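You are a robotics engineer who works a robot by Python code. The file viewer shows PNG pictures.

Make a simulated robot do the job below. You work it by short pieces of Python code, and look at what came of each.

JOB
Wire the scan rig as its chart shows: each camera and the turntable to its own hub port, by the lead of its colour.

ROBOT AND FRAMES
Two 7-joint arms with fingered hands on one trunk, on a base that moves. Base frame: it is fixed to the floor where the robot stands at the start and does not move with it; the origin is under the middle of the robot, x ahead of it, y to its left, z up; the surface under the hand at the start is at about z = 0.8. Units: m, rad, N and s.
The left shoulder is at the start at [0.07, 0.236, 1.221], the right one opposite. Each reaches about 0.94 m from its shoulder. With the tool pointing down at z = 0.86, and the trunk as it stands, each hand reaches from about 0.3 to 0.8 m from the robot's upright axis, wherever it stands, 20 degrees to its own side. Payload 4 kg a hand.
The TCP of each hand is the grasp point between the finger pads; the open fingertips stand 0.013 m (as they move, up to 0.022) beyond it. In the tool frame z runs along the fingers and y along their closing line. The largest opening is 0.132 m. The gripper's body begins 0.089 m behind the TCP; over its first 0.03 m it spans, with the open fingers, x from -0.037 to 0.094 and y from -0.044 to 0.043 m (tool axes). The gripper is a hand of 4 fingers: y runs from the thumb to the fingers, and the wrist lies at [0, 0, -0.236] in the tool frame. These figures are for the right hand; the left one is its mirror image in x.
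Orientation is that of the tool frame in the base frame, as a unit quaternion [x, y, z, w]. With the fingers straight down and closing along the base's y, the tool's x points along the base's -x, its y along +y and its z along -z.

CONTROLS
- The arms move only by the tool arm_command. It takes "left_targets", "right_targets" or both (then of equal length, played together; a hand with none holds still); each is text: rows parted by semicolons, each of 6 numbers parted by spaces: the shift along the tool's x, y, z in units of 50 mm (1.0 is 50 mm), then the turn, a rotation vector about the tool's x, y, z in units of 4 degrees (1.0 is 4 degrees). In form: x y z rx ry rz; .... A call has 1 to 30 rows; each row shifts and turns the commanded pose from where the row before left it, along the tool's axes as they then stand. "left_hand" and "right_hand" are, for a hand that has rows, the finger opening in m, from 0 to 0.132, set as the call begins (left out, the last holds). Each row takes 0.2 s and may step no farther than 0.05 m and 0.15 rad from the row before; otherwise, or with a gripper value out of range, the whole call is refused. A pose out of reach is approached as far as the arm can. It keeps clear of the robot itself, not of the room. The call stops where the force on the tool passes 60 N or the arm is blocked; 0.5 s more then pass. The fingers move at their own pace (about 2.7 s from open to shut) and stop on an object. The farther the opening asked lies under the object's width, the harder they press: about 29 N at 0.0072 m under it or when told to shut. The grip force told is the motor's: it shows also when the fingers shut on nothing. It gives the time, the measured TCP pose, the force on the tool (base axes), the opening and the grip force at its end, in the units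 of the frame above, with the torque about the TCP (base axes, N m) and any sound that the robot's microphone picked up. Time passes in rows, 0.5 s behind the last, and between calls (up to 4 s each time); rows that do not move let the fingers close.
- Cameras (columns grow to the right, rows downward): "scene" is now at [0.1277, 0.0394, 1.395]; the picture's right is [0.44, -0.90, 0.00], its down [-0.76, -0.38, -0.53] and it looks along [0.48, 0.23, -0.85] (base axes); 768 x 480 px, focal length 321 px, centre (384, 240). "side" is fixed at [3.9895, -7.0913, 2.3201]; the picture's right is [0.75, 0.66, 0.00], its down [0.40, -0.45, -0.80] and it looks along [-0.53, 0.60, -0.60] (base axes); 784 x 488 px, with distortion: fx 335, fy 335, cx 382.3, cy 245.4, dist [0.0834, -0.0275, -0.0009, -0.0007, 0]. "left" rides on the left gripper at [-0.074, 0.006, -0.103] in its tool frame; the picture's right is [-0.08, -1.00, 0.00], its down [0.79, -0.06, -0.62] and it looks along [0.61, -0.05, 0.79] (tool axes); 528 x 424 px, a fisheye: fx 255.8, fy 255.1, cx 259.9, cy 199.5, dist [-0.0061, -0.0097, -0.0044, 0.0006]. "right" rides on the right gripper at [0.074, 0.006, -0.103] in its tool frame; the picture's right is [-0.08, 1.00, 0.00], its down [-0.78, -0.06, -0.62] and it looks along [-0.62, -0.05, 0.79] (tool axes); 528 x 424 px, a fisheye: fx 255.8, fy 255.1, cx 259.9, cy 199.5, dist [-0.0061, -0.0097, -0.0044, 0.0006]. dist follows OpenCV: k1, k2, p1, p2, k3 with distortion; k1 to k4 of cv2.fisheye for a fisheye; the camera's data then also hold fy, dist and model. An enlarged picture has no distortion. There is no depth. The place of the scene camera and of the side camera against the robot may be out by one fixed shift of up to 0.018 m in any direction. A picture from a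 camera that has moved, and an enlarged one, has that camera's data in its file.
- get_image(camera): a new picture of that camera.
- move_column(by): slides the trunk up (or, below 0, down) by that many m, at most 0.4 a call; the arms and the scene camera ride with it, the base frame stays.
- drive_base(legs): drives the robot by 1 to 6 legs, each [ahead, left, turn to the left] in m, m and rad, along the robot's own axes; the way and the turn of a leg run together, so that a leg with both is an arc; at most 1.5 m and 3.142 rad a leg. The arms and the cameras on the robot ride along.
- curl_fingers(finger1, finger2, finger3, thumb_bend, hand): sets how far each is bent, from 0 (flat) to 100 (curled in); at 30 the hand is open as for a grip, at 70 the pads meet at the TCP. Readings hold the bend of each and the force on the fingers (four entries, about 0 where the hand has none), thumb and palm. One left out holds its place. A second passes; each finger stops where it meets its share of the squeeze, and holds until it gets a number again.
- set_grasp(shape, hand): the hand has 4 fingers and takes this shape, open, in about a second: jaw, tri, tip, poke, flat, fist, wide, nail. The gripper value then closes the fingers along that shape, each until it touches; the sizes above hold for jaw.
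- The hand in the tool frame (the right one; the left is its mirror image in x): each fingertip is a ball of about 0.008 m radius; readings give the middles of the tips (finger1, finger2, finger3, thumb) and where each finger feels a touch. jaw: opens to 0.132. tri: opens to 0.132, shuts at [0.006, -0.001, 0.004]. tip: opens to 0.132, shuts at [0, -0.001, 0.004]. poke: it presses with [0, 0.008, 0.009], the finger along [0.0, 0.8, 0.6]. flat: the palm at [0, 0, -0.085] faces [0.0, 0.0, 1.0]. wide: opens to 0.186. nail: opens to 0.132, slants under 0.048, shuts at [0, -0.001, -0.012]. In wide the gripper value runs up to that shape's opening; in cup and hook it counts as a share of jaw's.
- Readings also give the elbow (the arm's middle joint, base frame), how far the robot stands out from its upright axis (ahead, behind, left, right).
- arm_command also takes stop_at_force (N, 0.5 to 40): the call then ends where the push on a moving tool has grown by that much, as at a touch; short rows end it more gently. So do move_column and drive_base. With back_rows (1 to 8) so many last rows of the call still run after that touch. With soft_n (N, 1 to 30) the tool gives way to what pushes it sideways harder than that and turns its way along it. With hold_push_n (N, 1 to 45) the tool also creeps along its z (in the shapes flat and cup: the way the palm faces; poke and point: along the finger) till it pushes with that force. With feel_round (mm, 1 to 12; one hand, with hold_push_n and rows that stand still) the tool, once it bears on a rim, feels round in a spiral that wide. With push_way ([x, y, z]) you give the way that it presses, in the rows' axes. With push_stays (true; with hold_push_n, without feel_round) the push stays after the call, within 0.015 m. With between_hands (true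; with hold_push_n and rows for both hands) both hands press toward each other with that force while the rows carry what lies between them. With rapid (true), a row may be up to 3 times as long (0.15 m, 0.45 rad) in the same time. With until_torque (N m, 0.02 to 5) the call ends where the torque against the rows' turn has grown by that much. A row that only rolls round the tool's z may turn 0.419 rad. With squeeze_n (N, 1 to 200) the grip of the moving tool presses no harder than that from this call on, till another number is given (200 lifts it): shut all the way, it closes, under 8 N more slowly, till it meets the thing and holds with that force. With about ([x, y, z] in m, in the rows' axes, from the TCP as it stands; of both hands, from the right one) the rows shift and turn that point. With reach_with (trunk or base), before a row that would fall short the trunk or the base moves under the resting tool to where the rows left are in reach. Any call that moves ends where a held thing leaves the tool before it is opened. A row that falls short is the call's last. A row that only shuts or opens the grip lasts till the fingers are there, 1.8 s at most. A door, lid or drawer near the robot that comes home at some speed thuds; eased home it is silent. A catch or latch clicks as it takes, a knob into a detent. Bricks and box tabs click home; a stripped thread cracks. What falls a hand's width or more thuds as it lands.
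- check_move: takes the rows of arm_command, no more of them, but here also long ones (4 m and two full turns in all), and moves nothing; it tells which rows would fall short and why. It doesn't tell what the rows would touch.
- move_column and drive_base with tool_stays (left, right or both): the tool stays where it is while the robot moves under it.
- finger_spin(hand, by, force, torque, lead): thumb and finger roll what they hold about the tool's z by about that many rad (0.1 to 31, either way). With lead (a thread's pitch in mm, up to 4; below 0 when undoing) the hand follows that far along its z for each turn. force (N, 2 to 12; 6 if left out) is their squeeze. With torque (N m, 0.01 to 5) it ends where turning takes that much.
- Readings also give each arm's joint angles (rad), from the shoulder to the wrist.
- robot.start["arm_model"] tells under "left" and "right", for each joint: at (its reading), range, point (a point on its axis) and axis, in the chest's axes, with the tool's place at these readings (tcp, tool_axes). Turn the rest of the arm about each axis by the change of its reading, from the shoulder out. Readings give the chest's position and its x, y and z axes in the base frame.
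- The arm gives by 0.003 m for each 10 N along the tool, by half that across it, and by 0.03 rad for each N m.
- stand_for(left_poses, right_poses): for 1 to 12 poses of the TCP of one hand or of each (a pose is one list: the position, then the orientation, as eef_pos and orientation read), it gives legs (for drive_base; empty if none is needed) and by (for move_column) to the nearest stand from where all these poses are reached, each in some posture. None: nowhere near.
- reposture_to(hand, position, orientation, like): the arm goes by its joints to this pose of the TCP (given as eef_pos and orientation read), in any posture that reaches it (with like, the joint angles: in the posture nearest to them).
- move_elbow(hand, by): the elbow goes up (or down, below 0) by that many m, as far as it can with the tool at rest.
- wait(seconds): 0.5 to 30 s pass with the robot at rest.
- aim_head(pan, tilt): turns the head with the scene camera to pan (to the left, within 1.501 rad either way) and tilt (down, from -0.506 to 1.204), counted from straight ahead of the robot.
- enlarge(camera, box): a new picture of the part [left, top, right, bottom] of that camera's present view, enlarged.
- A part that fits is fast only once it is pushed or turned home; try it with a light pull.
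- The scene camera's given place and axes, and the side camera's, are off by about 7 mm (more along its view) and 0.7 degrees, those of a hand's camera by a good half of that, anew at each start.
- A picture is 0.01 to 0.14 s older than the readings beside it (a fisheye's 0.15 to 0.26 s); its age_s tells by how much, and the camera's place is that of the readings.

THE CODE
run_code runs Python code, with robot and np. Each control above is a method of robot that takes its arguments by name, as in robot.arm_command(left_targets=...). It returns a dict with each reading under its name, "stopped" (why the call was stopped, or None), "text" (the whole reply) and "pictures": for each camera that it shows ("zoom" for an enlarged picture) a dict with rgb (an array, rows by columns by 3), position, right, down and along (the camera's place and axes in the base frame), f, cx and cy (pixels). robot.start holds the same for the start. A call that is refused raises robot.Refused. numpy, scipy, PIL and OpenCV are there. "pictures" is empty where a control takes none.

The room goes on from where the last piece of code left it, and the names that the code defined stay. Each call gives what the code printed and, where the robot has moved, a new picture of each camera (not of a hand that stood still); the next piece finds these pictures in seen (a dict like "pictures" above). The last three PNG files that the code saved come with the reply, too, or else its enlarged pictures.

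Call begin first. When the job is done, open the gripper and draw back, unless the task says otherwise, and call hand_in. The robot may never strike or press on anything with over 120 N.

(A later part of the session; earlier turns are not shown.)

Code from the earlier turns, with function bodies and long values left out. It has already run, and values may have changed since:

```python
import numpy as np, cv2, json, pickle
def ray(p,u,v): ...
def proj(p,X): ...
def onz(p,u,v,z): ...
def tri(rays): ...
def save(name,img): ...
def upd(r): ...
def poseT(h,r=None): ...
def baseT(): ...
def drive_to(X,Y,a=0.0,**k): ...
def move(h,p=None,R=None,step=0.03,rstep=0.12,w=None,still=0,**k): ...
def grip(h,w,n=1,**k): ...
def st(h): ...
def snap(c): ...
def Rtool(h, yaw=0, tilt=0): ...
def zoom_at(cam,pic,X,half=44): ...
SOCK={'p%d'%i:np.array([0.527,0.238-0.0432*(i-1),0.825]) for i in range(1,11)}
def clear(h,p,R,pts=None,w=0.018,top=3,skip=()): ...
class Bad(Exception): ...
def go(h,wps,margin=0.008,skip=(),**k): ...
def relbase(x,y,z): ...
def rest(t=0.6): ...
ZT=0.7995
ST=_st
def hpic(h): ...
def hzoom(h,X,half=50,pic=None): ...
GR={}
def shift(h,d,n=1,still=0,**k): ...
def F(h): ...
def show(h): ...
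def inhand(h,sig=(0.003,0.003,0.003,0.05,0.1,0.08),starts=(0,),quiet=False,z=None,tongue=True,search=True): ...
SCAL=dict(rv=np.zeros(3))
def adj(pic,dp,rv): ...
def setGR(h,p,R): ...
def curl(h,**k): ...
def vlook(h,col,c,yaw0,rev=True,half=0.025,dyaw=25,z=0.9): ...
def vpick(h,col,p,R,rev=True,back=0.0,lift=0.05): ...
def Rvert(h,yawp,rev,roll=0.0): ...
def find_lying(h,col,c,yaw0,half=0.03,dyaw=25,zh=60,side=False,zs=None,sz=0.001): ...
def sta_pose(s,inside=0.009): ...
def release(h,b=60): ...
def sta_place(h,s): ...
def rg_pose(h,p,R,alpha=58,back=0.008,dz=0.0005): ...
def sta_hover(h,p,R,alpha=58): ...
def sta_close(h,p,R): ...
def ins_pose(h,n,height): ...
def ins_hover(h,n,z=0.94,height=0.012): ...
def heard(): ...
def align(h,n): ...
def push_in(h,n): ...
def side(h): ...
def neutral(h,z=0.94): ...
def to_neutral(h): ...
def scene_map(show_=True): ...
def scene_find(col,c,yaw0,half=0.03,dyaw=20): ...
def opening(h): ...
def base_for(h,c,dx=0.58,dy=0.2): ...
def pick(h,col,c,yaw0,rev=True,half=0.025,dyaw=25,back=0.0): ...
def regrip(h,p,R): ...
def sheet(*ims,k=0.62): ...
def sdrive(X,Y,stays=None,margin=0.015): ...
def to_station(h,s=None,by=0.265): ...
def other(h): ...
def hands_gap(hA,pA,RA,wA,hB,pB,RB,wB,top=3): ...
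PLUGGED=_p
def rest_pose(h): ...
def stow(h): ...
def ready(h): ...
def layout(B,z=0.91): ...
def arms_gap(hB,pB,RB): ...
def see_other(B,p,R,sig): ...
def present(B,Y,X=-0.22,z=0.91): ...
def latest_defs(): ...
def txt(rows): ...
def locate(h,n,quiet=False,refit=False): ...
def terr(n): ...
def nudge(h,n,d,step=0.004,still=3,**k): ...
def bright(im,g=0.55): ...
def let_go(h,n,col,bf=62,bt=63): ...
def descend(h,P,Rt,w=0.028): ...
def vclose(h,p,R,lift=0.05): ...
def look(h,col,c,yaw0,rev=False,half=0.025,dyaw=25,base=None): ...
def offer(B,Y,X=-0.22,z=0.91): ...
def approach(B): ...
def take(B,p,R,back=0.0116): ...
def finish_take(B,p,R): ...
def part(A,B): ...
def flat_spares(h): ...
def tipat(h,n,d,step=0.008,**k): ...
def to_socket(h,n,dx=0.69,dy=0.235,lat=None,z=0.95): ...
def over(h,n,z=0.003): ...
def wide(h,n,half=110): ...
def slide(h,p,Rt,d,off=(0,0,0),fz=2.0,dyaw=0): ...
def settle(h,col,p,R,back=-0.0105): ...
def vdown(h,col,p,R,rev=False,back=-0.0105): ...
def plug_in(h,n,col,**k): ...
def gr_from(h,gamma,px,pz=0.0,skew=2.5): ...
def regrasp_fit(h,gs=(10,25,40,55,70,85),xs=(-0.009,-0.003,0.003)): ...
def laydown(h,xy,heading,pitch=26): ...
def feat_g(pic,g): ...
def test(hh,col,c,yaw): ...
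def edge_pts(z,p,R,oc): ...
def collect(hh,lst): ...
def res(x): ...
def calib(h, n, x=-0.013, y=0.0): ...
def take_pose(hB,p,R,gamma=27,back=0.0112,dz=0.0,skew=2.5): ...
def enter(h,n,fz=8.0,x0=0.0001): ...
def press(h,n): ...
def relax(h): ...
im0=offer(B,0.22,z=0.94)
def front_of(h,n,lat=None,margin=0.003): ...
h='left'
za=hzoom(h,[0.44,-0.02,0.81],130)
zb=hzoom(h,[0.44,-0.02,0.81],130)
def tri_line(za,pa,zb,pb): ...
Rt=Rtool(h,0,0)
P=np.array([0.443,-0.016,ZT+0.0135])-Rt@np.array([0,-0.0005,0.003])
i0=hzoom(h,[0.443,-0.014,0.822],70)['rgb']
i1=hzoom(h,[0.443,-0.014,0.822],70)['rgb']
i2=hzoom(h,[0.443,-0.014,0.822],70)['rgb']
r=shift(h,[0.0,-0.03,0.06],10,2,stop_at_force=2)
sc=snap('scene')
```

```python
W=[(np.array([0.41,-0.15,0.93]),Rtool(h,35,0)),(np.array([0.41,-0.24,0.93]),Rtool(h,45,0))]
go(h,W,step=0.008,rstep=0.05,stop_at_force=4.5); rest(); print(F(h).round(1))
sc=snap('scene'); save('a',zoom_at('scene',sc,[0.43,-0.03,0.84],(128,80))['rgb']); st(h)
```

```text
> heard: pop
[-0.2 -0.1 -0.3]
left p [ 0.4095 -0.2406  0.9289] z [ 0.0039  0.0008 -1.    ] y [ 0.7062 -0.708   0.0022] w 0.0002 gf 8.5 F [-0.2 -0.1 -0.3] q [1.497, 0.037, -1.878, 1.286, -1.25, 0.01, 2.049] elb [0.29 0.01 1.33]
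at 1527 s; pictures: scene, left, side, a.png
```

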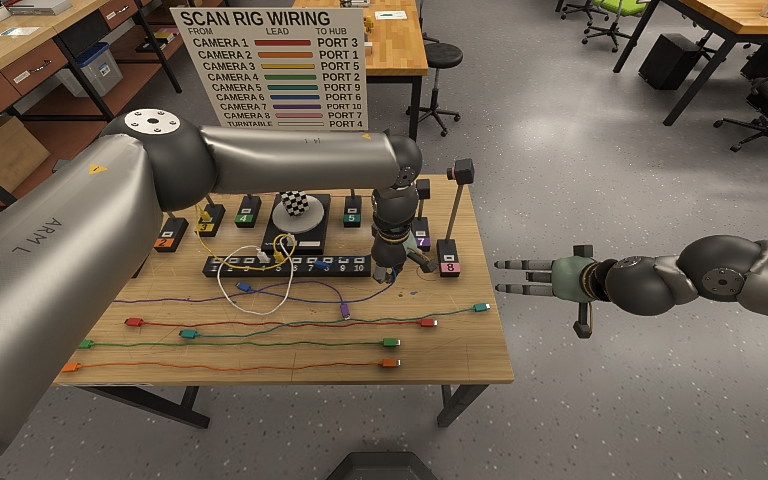

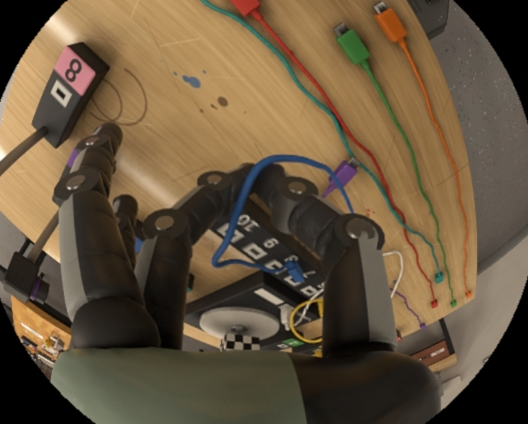

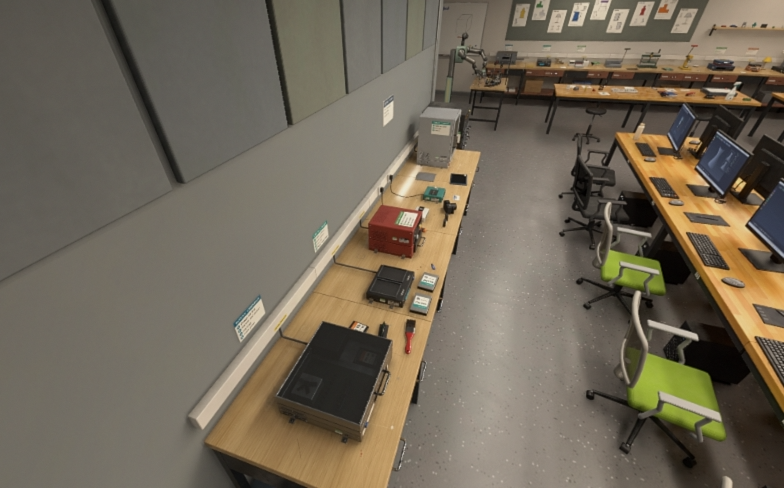

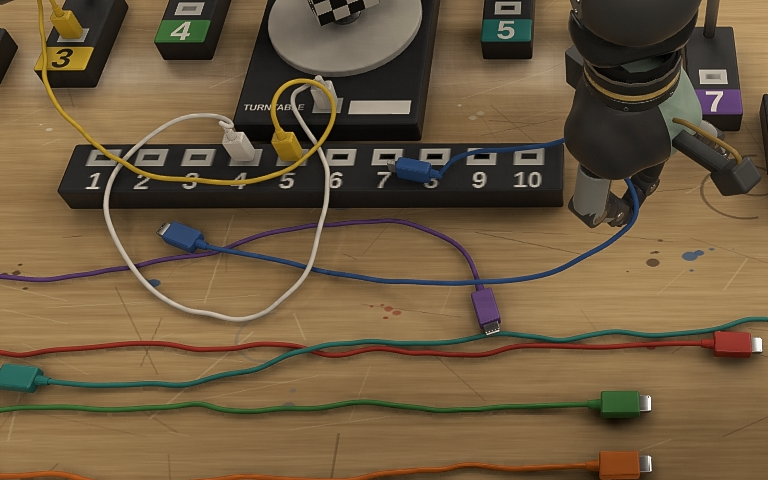

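```python
del PLUGGED['p6']
W=[(np.array([0.45,-0.17,0.99]),Rtool(h,35,10)),(np.array([0.495,-0.10,1.04]),Rtool(h,30,20)),(np.array([0.495,-0.09,1.13]),Rtool(h,30,25))]
go(h,W,step=0.008,rstep=0.05,stop_at_force=2); rest(3); print(F(h).round(1))
sc=snap('scene'); save('a',zoom_at('scene',sc,[0.46,-0.03,0.88],(128,80))['rgb']); st(h)
```

```text
[-0.  -0.1 -0.4]
left p [ 0.496  -0.0884  1.1292] z [ 0.3629  0.207  -0.9086] y [ 0.5013 -0.8653  0.0031] w 0.0002 gf 8.4 F [-0.  -0.1 -0.4] q [2.075, 0.244, -2.117, 1.689, -1.251, 0.028, 1.904] elb [0.25 0.08 1.52]
at 1542 s; pictures: scene, left, side, a.png
```

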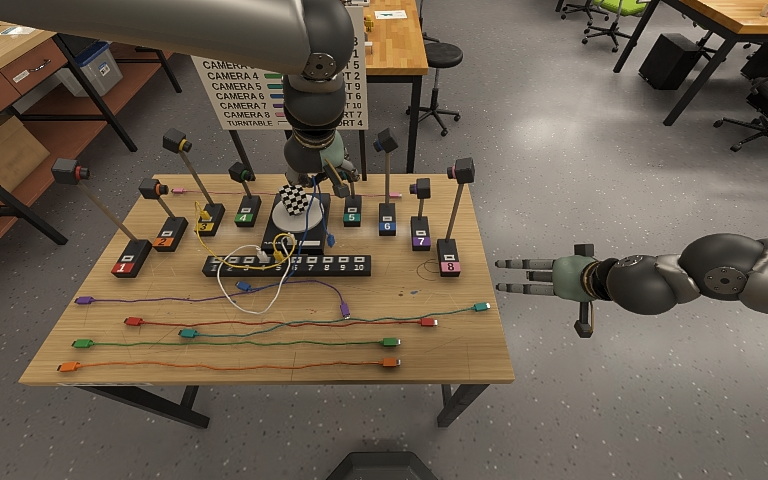

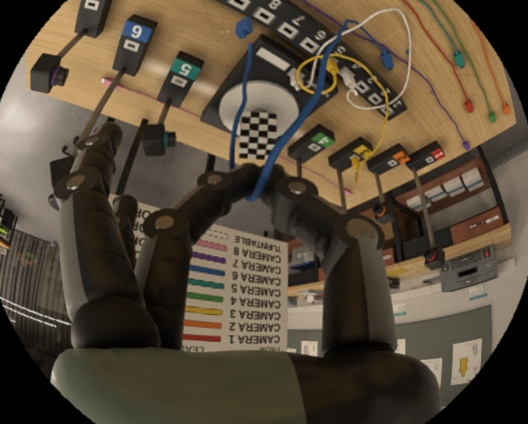

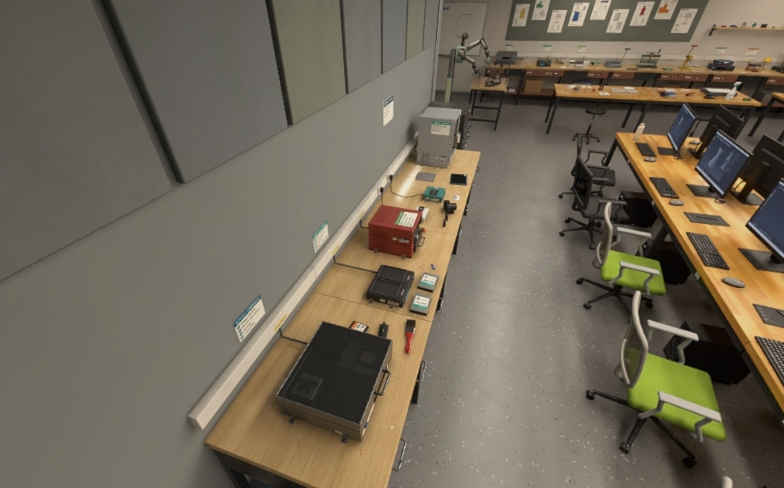

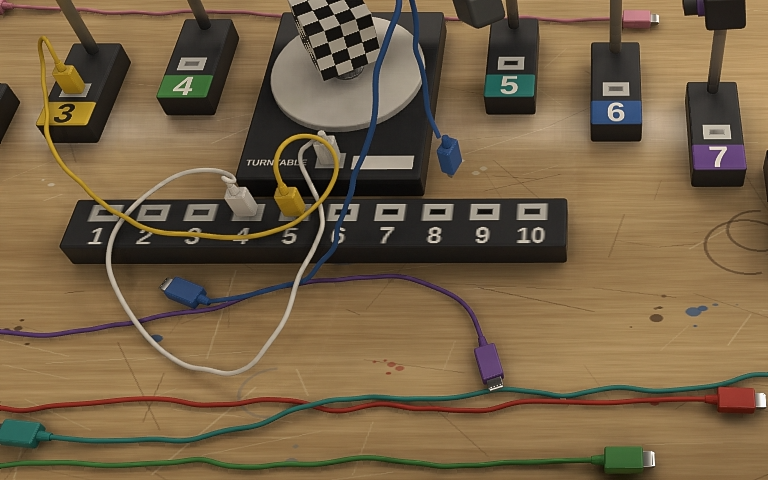

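```python
go(h,[(np.array([0.43,-0.15,1.11]),Rtool(h,30,22))],step=0.006,rstep=0.05,stop_at_force=2)
r=drive_to(-0.135,-0.47,0,stop_at_force=2); print(r['stopped'],baseT()); rest(3)
sc=snap('scene'); save('a',zoom_at('scene',sc,[0.44,-0.2,0.85],(160,100))['rgb']); st(h)
```

```text
None [-0.135  -0.471  -0.0047]
left p [ 0.4179 -0.4116  1.1107] z [ 0.3287  0.1877 -0.9256] y [ 0.5    -0.866   0.0019] w 0.0002 gf 8.4 F [-0.   0.1 -0.3] q [2.087, 0.126, -2.079, 1.815, -1.25, 0.07, 2.142] elb [ 0.24 -0.22  1.52]
at 1559 s; pictures: scene, right, left, side, a.png
```

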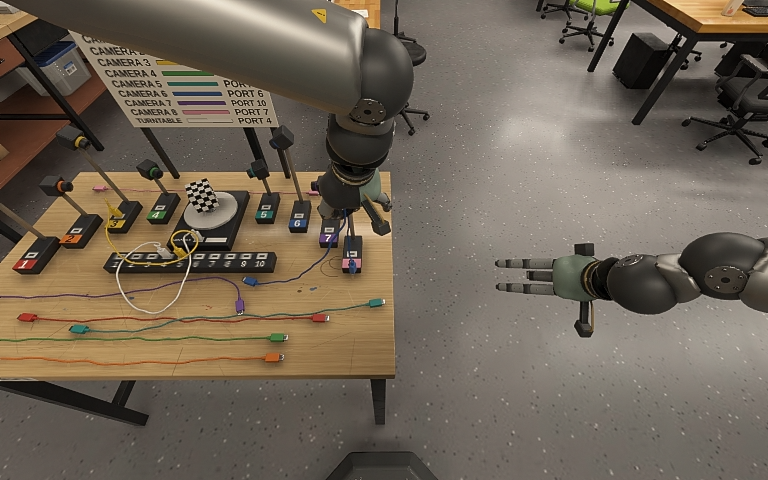

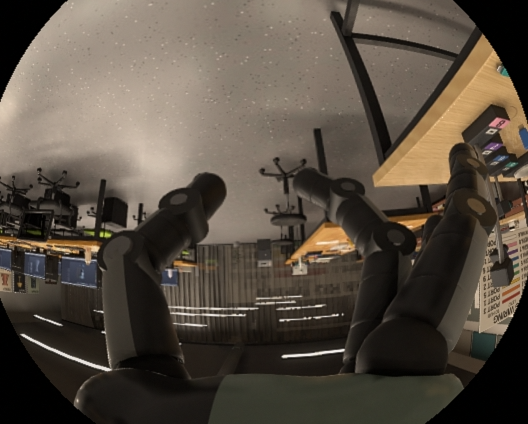

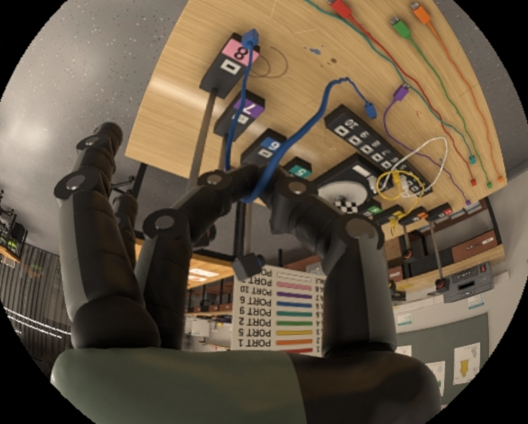

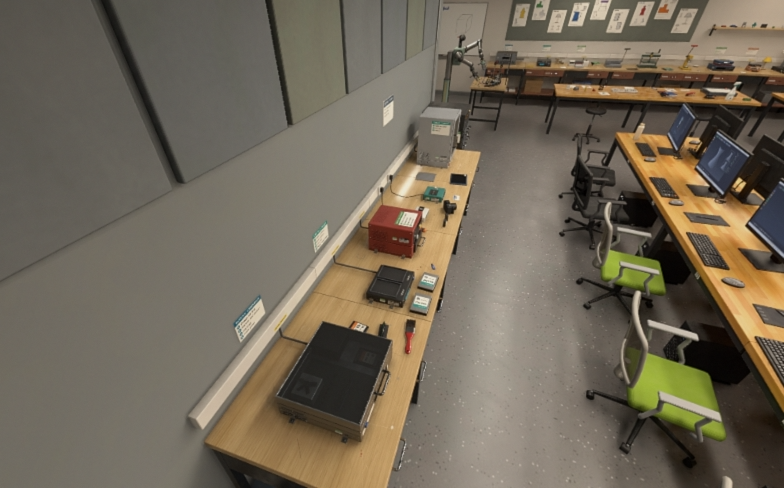

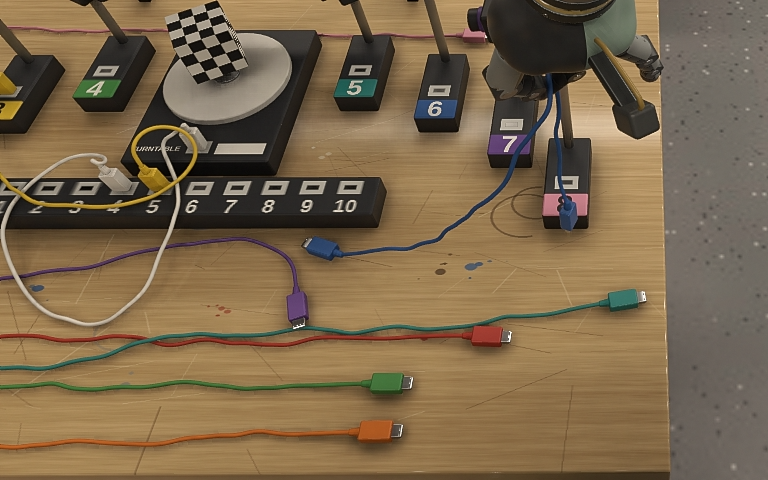

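```python
def blob(pic,col,X,half=40,cam=None):
    z=hzoom(cam,X,half) if cam!='scene' else zoom_at('scene',adj(pic,SCAL['d'],np.zeros(3)),X,(half*1.6,half))
    return z
go(h,[(np.array([0.34,-0.44,1.09]),Rtool(h,30,18)),(np.array([0.29,-0.455,1.085]),Rtool(h,30,15))],step=0.005,rstep=0.05,stop_at_force=2); rest(4); st(h)
sc=snap('scene'); za=zoom_at('scene',sc,[0.36,-0.33,0.83],(128,80)); save('a',za['rgb'])
zb=hzoom(h,[0.33,-0.38,0.83],90); save('b',zb['rgb'])
```

```text
left p [ 0.2903 -0.4541  1.0848] z [ 0.2204  0.1327 -0.9663] y [ 0.4994 -0.8664 -0.0051] w 0.0002 gf 8.1 F [ 0.  -0.1 -0.2] q [2.094, 0.056, -1.979, 2.091, -1.213, 0.127, 2.489] elb [ 0.24 -0.25  1.52]
at 1570 s; pictures: scene, left, side, a.png, b.png
```

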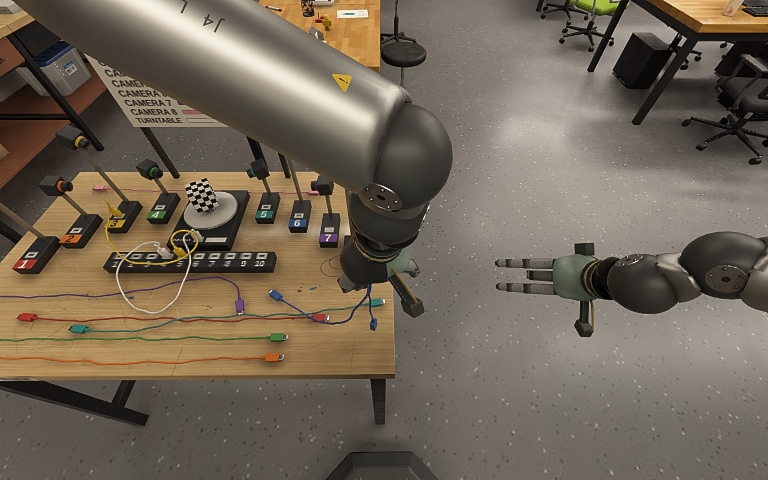

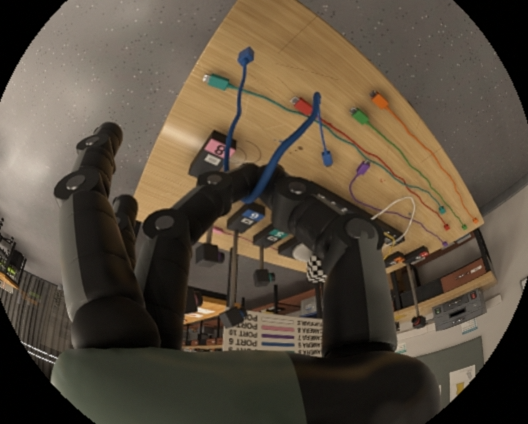

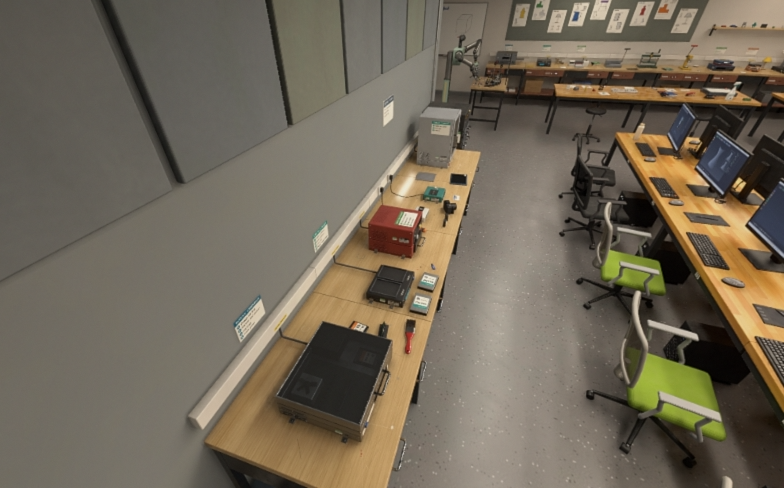

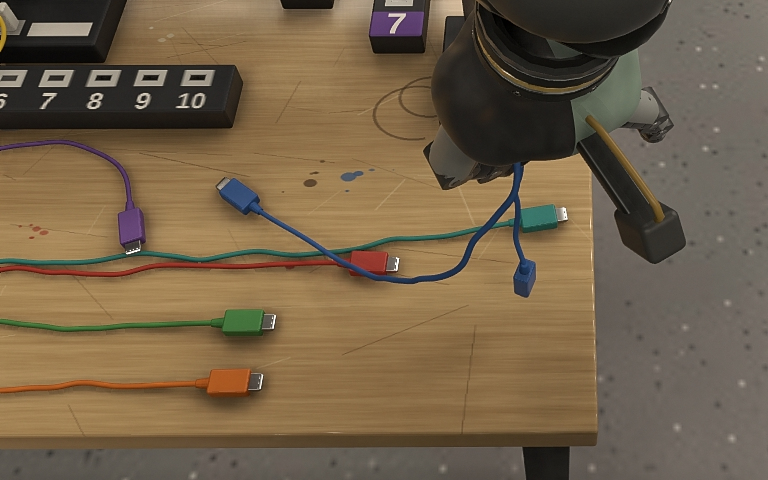

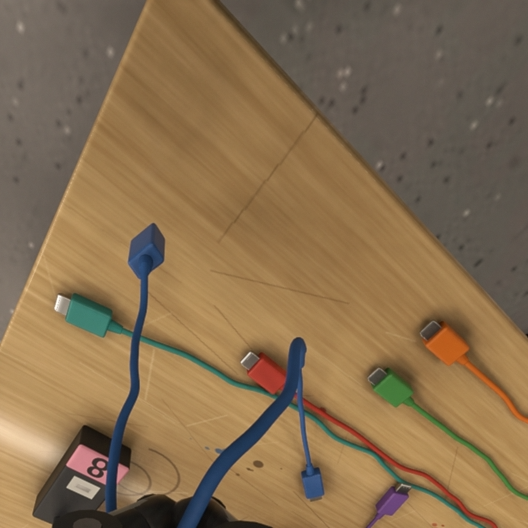

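```python
X,d=tri([ray(adj(za,SCAL['d'],np.zeros(3)),525,277),ray(zb,147,250)]); print(X,d)
pt,Rt=poseT(h); dz=X[2]-0.024-ZT; off=np.array([0.29,-0.44])-X[:2]; print(dz,off)
p1=pt+np.r_[off,-dz+0.002]
go(h,[(p1,Rt)],step=0.004,stop_at_force=2); rest(2)
go(h,[(p1+[0.035,0.035,-0.035],Rt),(p1+[0.08,0.075,-0.10],Rtool(h,30,10))],step=0.004,rstep=0.03,stop_at_force=2); rest(1); st(h)
sc=snap('scene'); za=zoom_at('scene',sc,[0.36,-0.33,0.83],(128,80)); save('a',za['rgb'])
```

```text
[ 0.3279 -0.4512  0.834 ] [0.0041540676814997785, 0.004154067681499535]
0.010541956973534439 [-0.0379  0.0112]
left p [ 0.334  -0.3693  0.9761] z [ 0.152   0.0895 -0.9843] y [ 0.5028 -0.8644 -0.001 ] w 0.0002 gf 8.3 F [-0.  -0.3  0. ] q [1.859, 0.298, -2.182, 1.998, -1.084, -0.106, 2.157] elb [ 0.27 -0.16  1.44]
at 1586 s; pictures: scene, left, side, a.png
```

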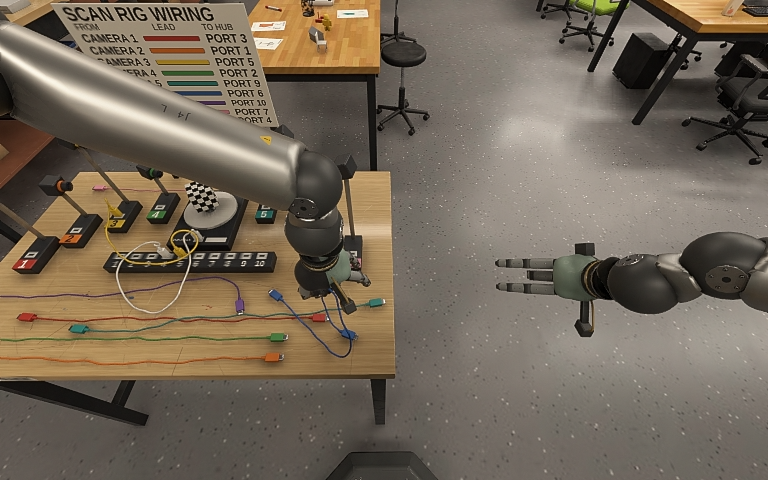

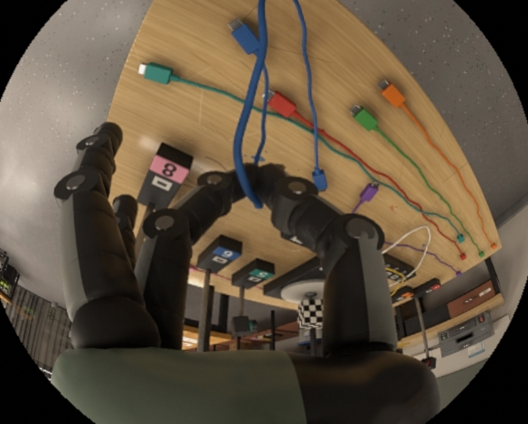

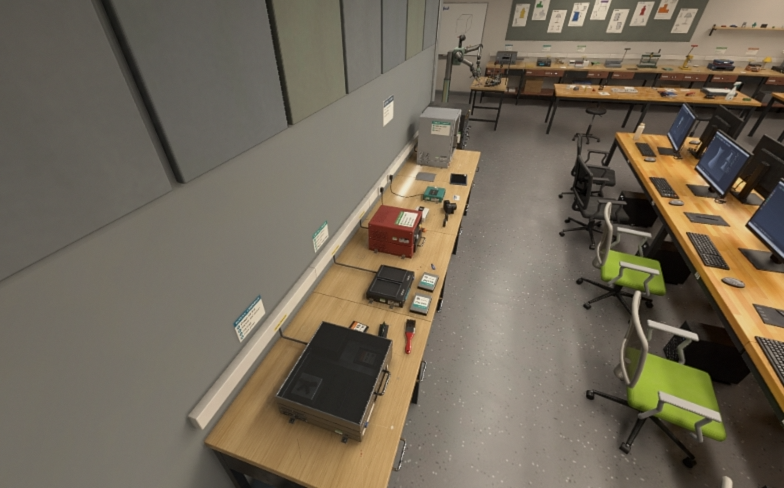

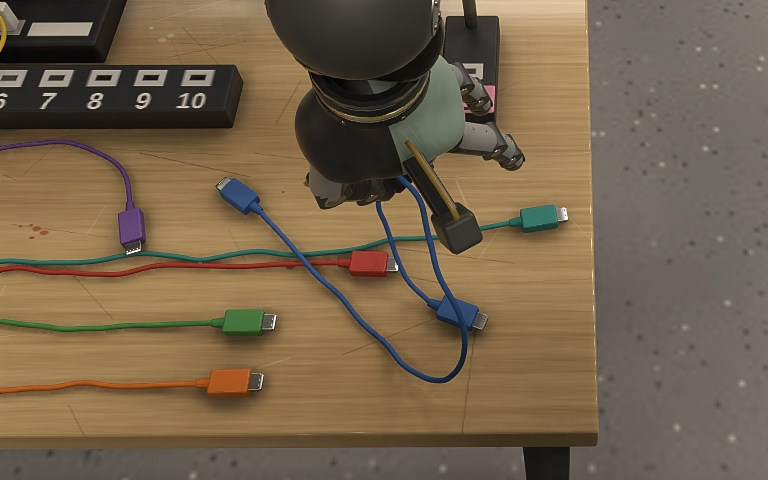

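```python
go(h,[(np.array([0.41,-0.305,0.925]),Rtool(h,15,5)),(np.array([0.455,-0.285,0.84]),Rtool(h,0,0))],step=0.006,rstep=0.04,stop_at_force=2,margin=0.004); rest(0.5)
grip(h,0.045,10,squeeze_n=10); rest(1); i0=hpic(h)['rgb']; shift(h,[0,0,0.07],7,2,stop_at_force=2); rest(1)
sc=snap('scene'); za=zoom_at('scene',sc,[0.36,-0.33,0.83],(128,80)); save('a',za['rgb'])
```

```text
at 1604 s; pictures: scene, left, side, a.png
```

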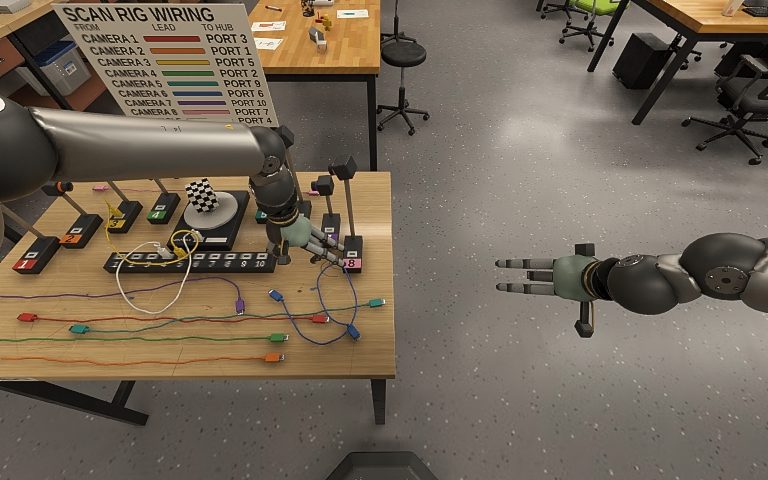

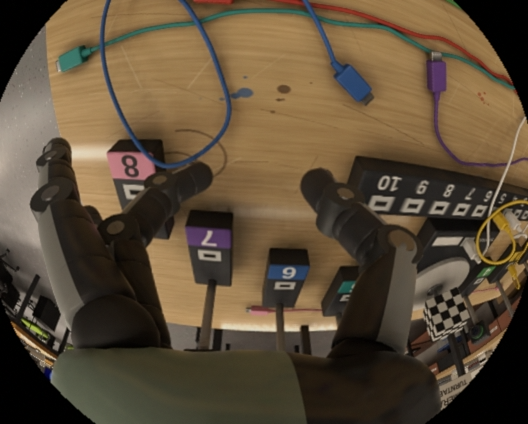

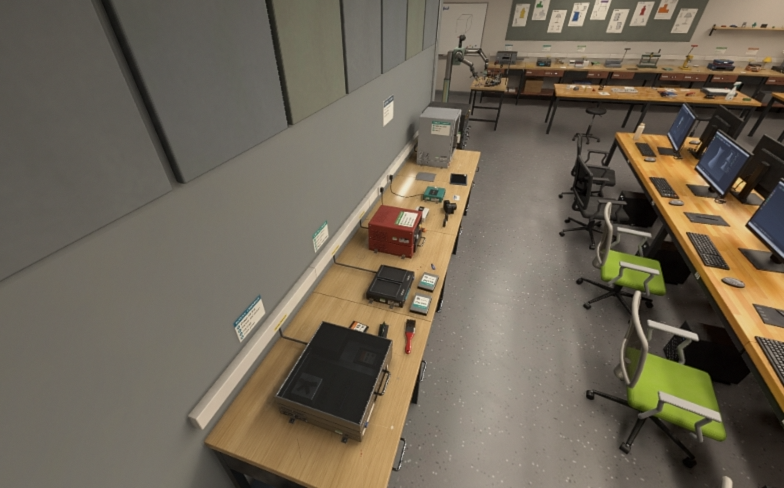

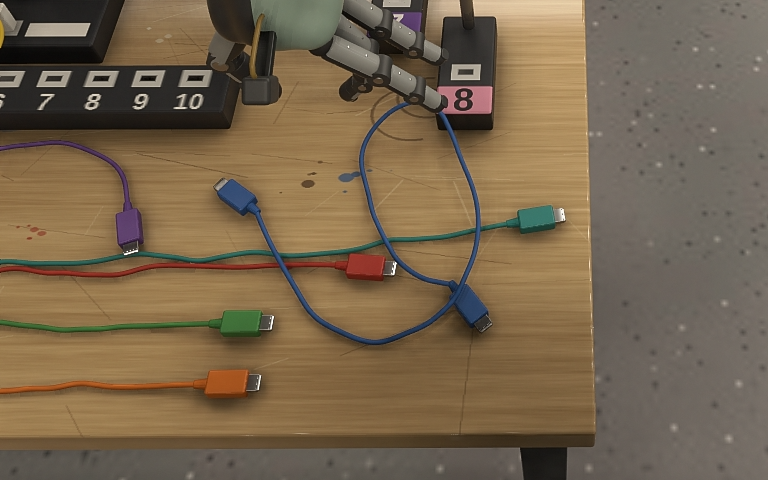

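```python
A='left';B='right';h=A;col='blue'
upd(robot.set_grasp(shape='tip',hand=A))
go(A,[(np.r_[poseT(A)[0][:2],0.94],poseT(A)[1]),neutral(A)],w=0.028)
p,R,im=look(A,col,(0.415,-0.21),52,half=0.03)
p,R,im1=vdown(A,col,p,R,back=-0.0108)
grip(h,None,1,squeeze_n=8); 
for i in range(3):
    curl(h,finger1=0,finger3=0,finger2=78,thumb_bend=78); show(h)
    if min(ST['r'][h+'_finger forces'][k] for k in(1,4))>2: break
grip(h,None,1,squeeze_n=16); curl(h,finger1=0,finger3=0,finger2=82,thumb_bend=82); show(h); print(F(h).round(1))
setGR(h,p,R); im2=inhand(h,sig=(0.003,0.003,0.001,0.03,0.03,0.08)); sheet(im1,im2,k=0.8)
```

```text
blue p [ 0.4134 -0.2098  0.806 ] yaw 54.0 inl 0.83 score 0.82
blue p [ 0.4131 -0.2096  0.8055] yaw 54.1 inl 0.98 score 0.91
blue p [ 0.4136 -0.2083  0.8054] yaw 54.1 inl 1.00 score 0.91
blue p [ 0.4141 -0.2098  0.8045] yaw 54.1 inl 0.99 score 0.91
blue p [ 0.4145 -0.2104  0.8056] yaw 54.2 inl 0.99 score 0.91
down: heights [11.  12.3] ff [0.0, 4.8, 0.1, 0.0, 2.3, 0.0] F [-1.  -0.6  8.1] tips in plug [[10.1, 20.8, 5.1], [10.5, -24.5, 6.3]]
left fingers w 0.105 bend [4.0, 65.0, 1.0, 64.0] ff [0.1, 0.2, 0.1, 0.1, 5.3, 0.1] tips [[-0.0226, 0.0984, -0.0089], [-0.0001, 0.0172, 0.0038], [0.0229, 0.1026, -0.011], [-0.0005, -0.0194, 0.003]]
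left fingers w 0.0951 bend [12.0, 66.0, 1.0, 65.0] ff [0.6, 2.8, 0.1, 0.0, 7.0, 0.0] tips [[-0.0234, 0.0899, -0.0027], [0.0001, 0.0151, 0.0038], [0.0229, 0.1026, -0.011], [0.0002, -0.0169, 0.0033]]
left fingers w 0.0925 bend [13.0, 65.0, 0.0, 66.0] ff [0.1, 8.0, 0.1, 0.1, 12.3, 0.1] tips [[-0.0234, 0.0899, -0.0027], [0.0002, 0.0156, 0.0034], [0.0233, 0.1041, -0.0135], [0.0003, -0.0142, 0.0034]]
[ 1.7 -1.1  5.2]
inhand: pinch in plug [11.4 -2.2  3.6] gamma 88.8 change [-0.   1.3 -0.3] [-2.1 -0.1 -2.6] inl 0.99 score 0.88
at 1631 s; pictures: scene, right, left, side, a.png
```

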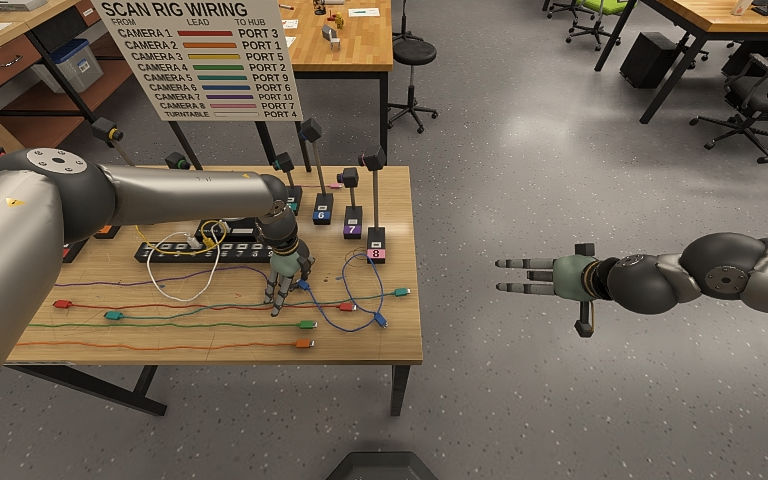

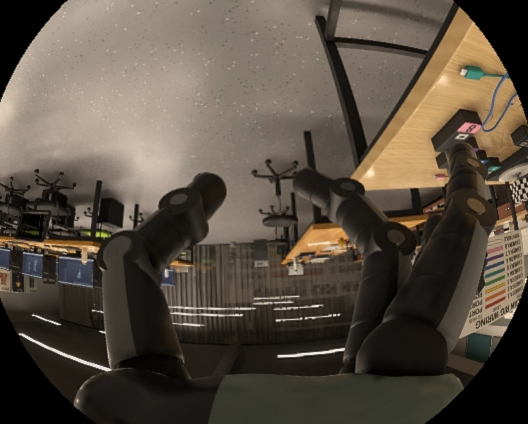

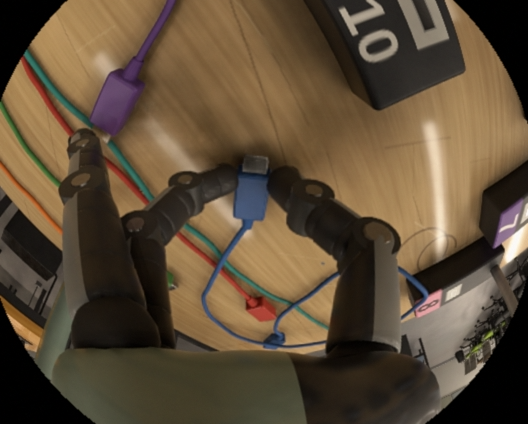

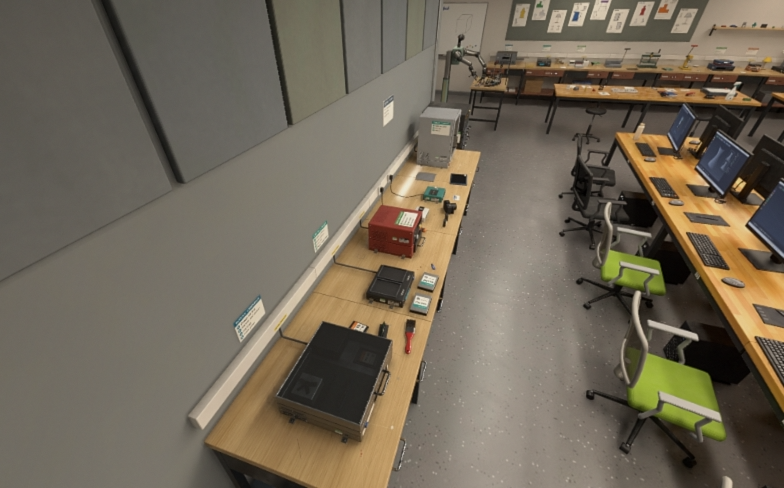

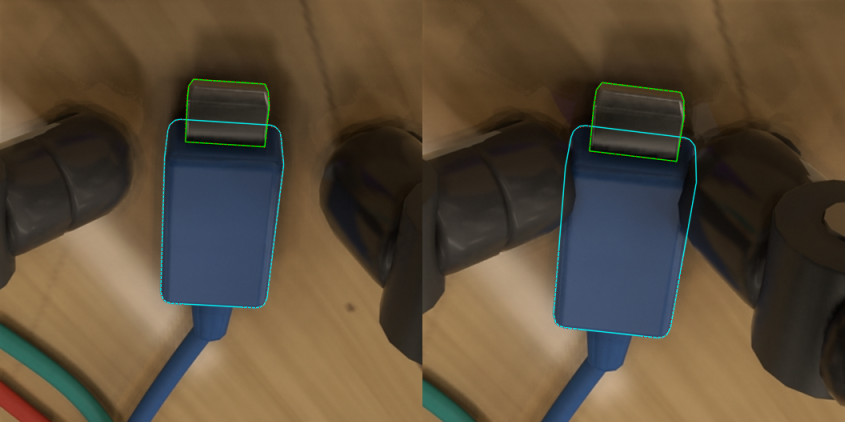

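```python
shift(h,[0,0,0.008],4,1); shift(h,[0,0,0.022],3,1); show(h)
curl(h,finger1=0,finger3=0,finger2=85,thumb_bend=85); flat_spares(h); show(h); im=inhand(h,search=False)
ff=ST['r'][h+'_finger forces']
if min(ff[1],ff[4])<8: raise Bad('weak')
pa,Ra=poseT(A); go(A,[(np.r_[pa[:2],0.91],Ra)])
im0=offer(B,-0.26); p,R,im1=approach(B); sheet(im0,im1,k=0.7)
```

```text
left fingers w 0.0918 bend [12.0, 65.0, 0.0, 66.0] ff [0.0, 7.8, 0.0, 0.0, 7.9, 0.0] tips [[-0.0234, 0.0899, -0.0027], [0.0, 0.0174, 0.0051], [0.0226, 0.1053, -0.0145], [0.0003, -0.0142, 0.0034]]
left fingers w 0.101 bend [1.0, 62.0, 0.0, 68.0] ff [0.0, 8.4, 0.0, 0.1, 8.6, 0.1] tips [[-0.0229, 0.1021, -0.0132], [0.0, 0.0208, 0.0057], [0.0226, 0.1053, -0.0145], [-0.0004, -0.0098, 0.0022]]
inhand: pinch in plug [11.9 -2.1  3.9] gamma 89.4 change [-0.5 -0.1 -0.4] [-1.8 -0.6 -1. ] inl 0.61 score 0.29
inhand: pinch in plug [12.  -1.7  3.8] gamma 88.0 change [-0.1 -0.3  0.4] [-0.9  1.5 -0.4] inl 0.63 score 0.27
Traceback (most recent call last):
  File "code168", line 6, in <module>
    im0=offer(B,-0.26); p,R,im1=approach(B); sheet(im0,im1,k=0.7)
Bad: not held
at 1643 s; pictures: scene, right, left, side, a.png
```

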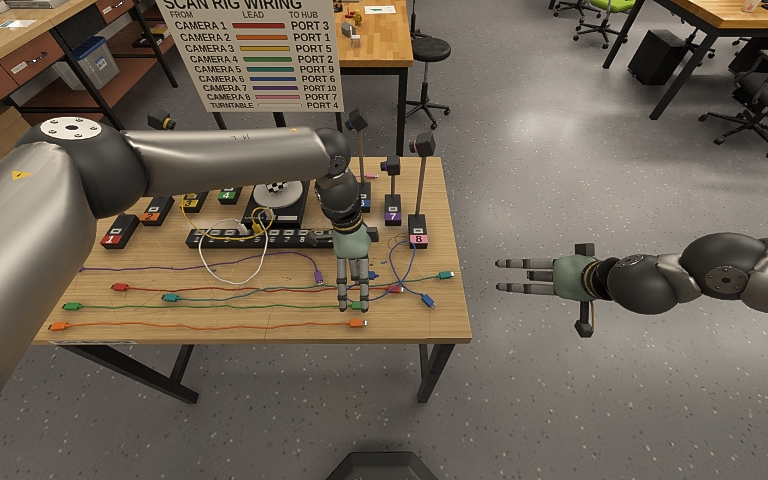

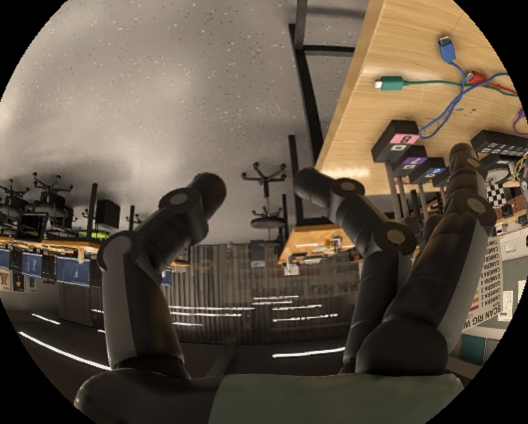

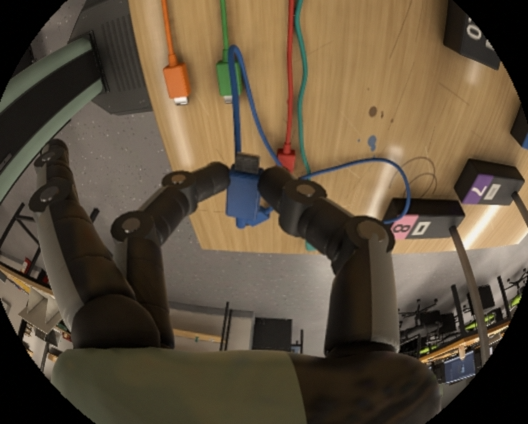

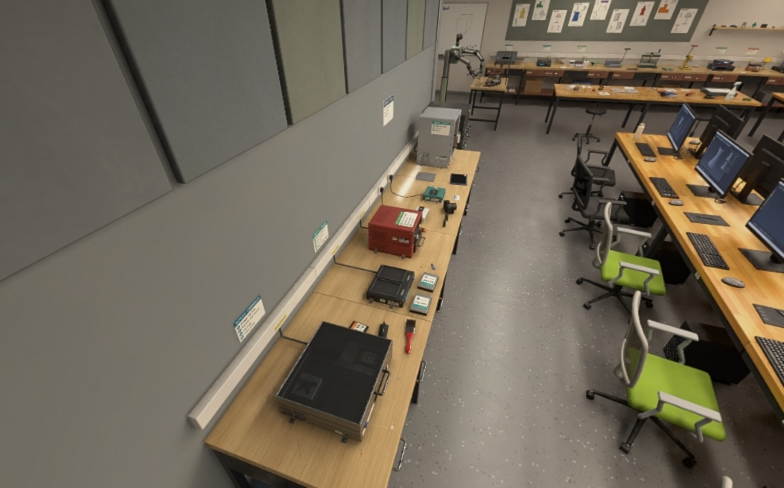

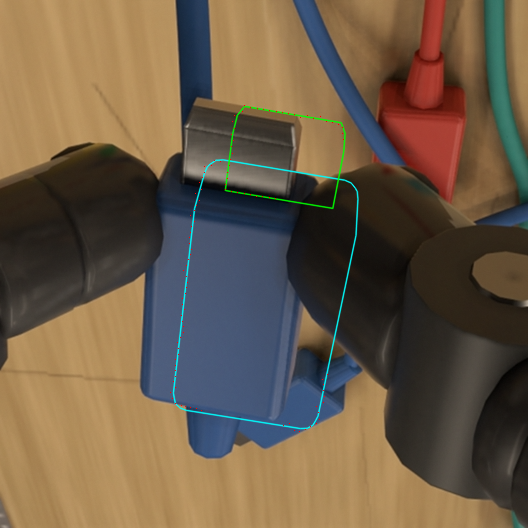

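```python
show(A); T=np.array(ST['r'][A+'_fingertips']); g=GR[A]; GR[A]=(g[0]+[0,(T[1,1]+T[3,1])/2-g[0][1],0],g[1])
im0=inhand(A,sig=(0.002,0.002,0.002,0.05,0.06,0.08)); 
if ST['score']<0.55: save('a',im0); raise Bad('fit')
p,R,im1=approach(B); show(A); sheet(im0,im1,k=0.7)
```

```text
left fingers w 0.1016 bend [0.0, 62.0, 0.0, 68.0] ff [0.1, 8.4, 0.0, 0.0, 8.4, 0.0] tips [[-0.0229, 0.1021, -0.0132], [0.0, 0.0208, 0.0057], [0.0226, 0.1053, -0.0145], [-0.0004, -0.0098, 0.0022]]
inhand: pinch in plug [12.3 -6.7  4.7] gamma 89.0 change [-0.2  0.8 -1.6] [-1.5 -1.2  1.5] inl 0.83 score 0.76
[(('thumb', 'finger'), 0.0068), (('finger', 'thumb'), 0.008), (('palm', 'cam'), 0.0182), (('finger', 'finger'), 0.0232)]
seen: off [ 3.2 -1.1  1. ] [-2.5 -1.2  0.4] score 0.91
left fingers w 0.1016 bend [0.0, 62.0, 0.0, 68.0] ff [0.0, 8.4, 0.0, 0.0, 8.4, 0.0] tips [[-0.0229, 0.1021, -0.0132], [0.0, 0.0208, 0.0057], [0.0226, 0.1053, -0.0145], [-0.0004, -0.0098, 0.0022]]
at 1652 s; pictures: scene, right, side, a.png
```

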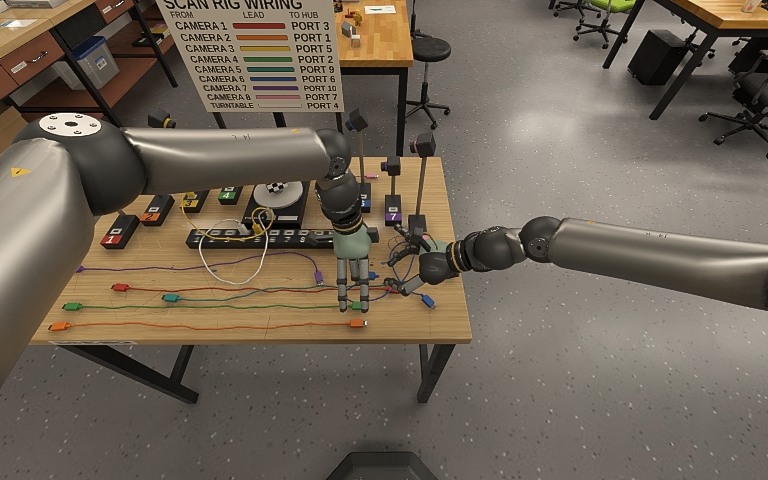

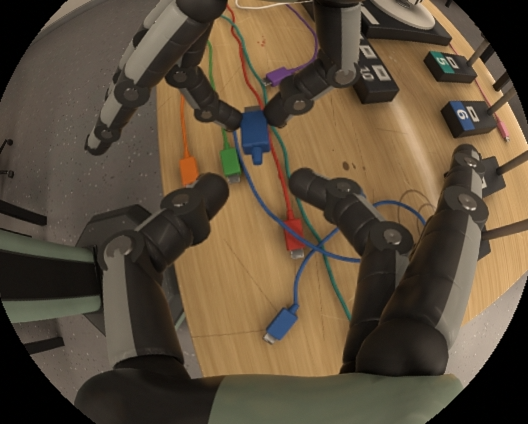

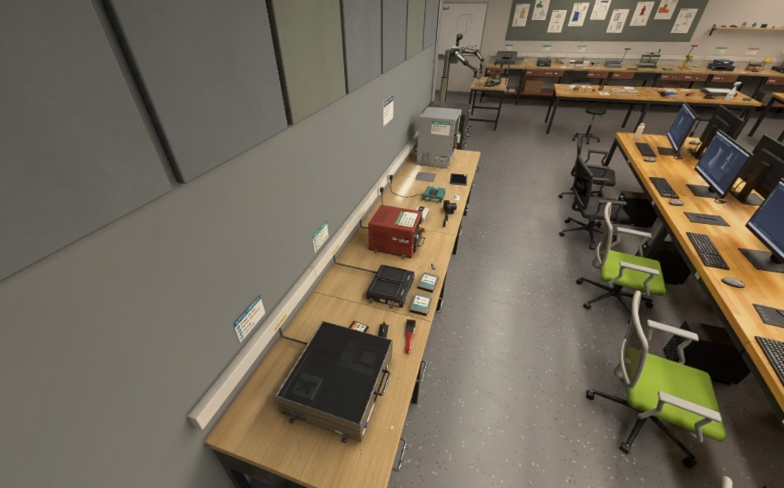

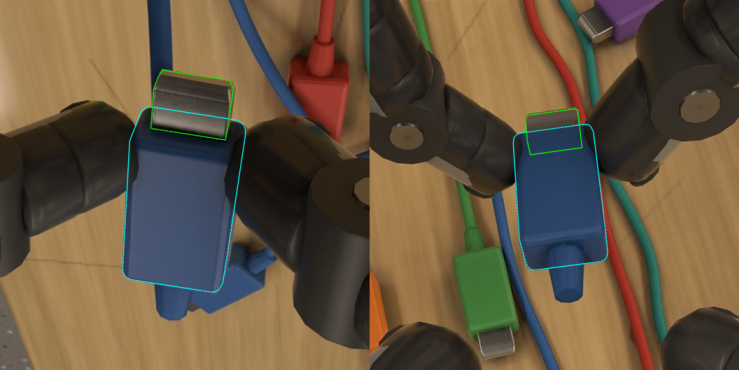

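```python
src=open('lib37.py').read(); i=src.index('def finish_take'); j=src.index('def part(')
o=src[i:j].replace("release(A,60)","release(A,min(60,ST['r'][A+'_bend'][1]-6))"); exec(o); open('lib49.py','w').write(o)
im2=take(B,p,R,back=0.0110); h=B; n='c6'
src='''
def to_device(h,n,z=1.0,lat=None,dy=0.25,way=None):
    s=side(h); go(h,[(relbase(0.56,0.06*s,z),Rtool(h,-20*s,40))],step=0.02,stop_at_force=2.5)
    X,Y=base_for(h,SOCK[n],0.72,dy); sdrive(min(X,-0.06),Y); P,Rt=ins_pose(h,n,0.0)
    go(h,(way or [])+[(np.r_[P[0]-0.05,P[1]-0.03*s,0.965],Rt)],step=0.015,stop_at_force=2.5)
    return front_of(h,n,lat)
'''
exec(src); open('lib50.py','w').write(src)
im=to_device(h,n,lat=0.0); sheet(im2,im,wide(h,n),k=0.8)
```

```text
seen: off [ 0.9 -1.6  0.6] [-0.9 -0.7 -0.5] score 0.93
seen: off [-0.4  0.7 -0.1] [-0.2  0.   0.1] score 0.91
seen: off [-0.5 -0.3 -0.2] [-0.3  0.1  0. ] score 0.93
seen: off [-0.1  0.   0.7] [0.1 0.1 0. ] score 0.86
seen: off [ 0.8  1.3 -0. ] [-0.1 -0.  -0. ] score 0.86
tips in plug [[-11.0, -23.8, 0.1], [-11.4, 22.1, 1.4]]
B [0.0, 4.9, 0.1, 0.0, 5.1, 0.1] A [0.0, 8.3, 0.1, 0.0, 8.6, 0.1] [-0.1  0.1 -0.1]
seen: off [ 0.1 -0.  -0.5] [ 0.4 -0.3  0.1] score 0.84
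B [0.1, 12.6, 0.0, 0.1, 12.8, 0.0] tips in plug [[-10.7, -11.9, 0.2], [-11.2, 17.9, 0.9]]
inhand: pinch in plug [-8.8 -0.9 -0.5] gamma 26.6 change [-0.6 -0.3  0.9] [-0.   0.2  0.2] inl 0.81 score 0.76
ff [0.0, 21.2, 0.0, 0.1, 21.3, 0.1]
clear at seat [(0.0119, 'lens7', 'thumb'), (0.0138, 'stand6', 'thumb'), (0.0182, 'head7', 'thumb')]
tip err [-18.7   1.    8.9] turn [ 0.2 -0.1 -0.5] plug inl 1.00 sock inl 0.96 F [-0.2 -0.   0.3]
at 1701 s; pictures: scene, right, left, side, a.png
```

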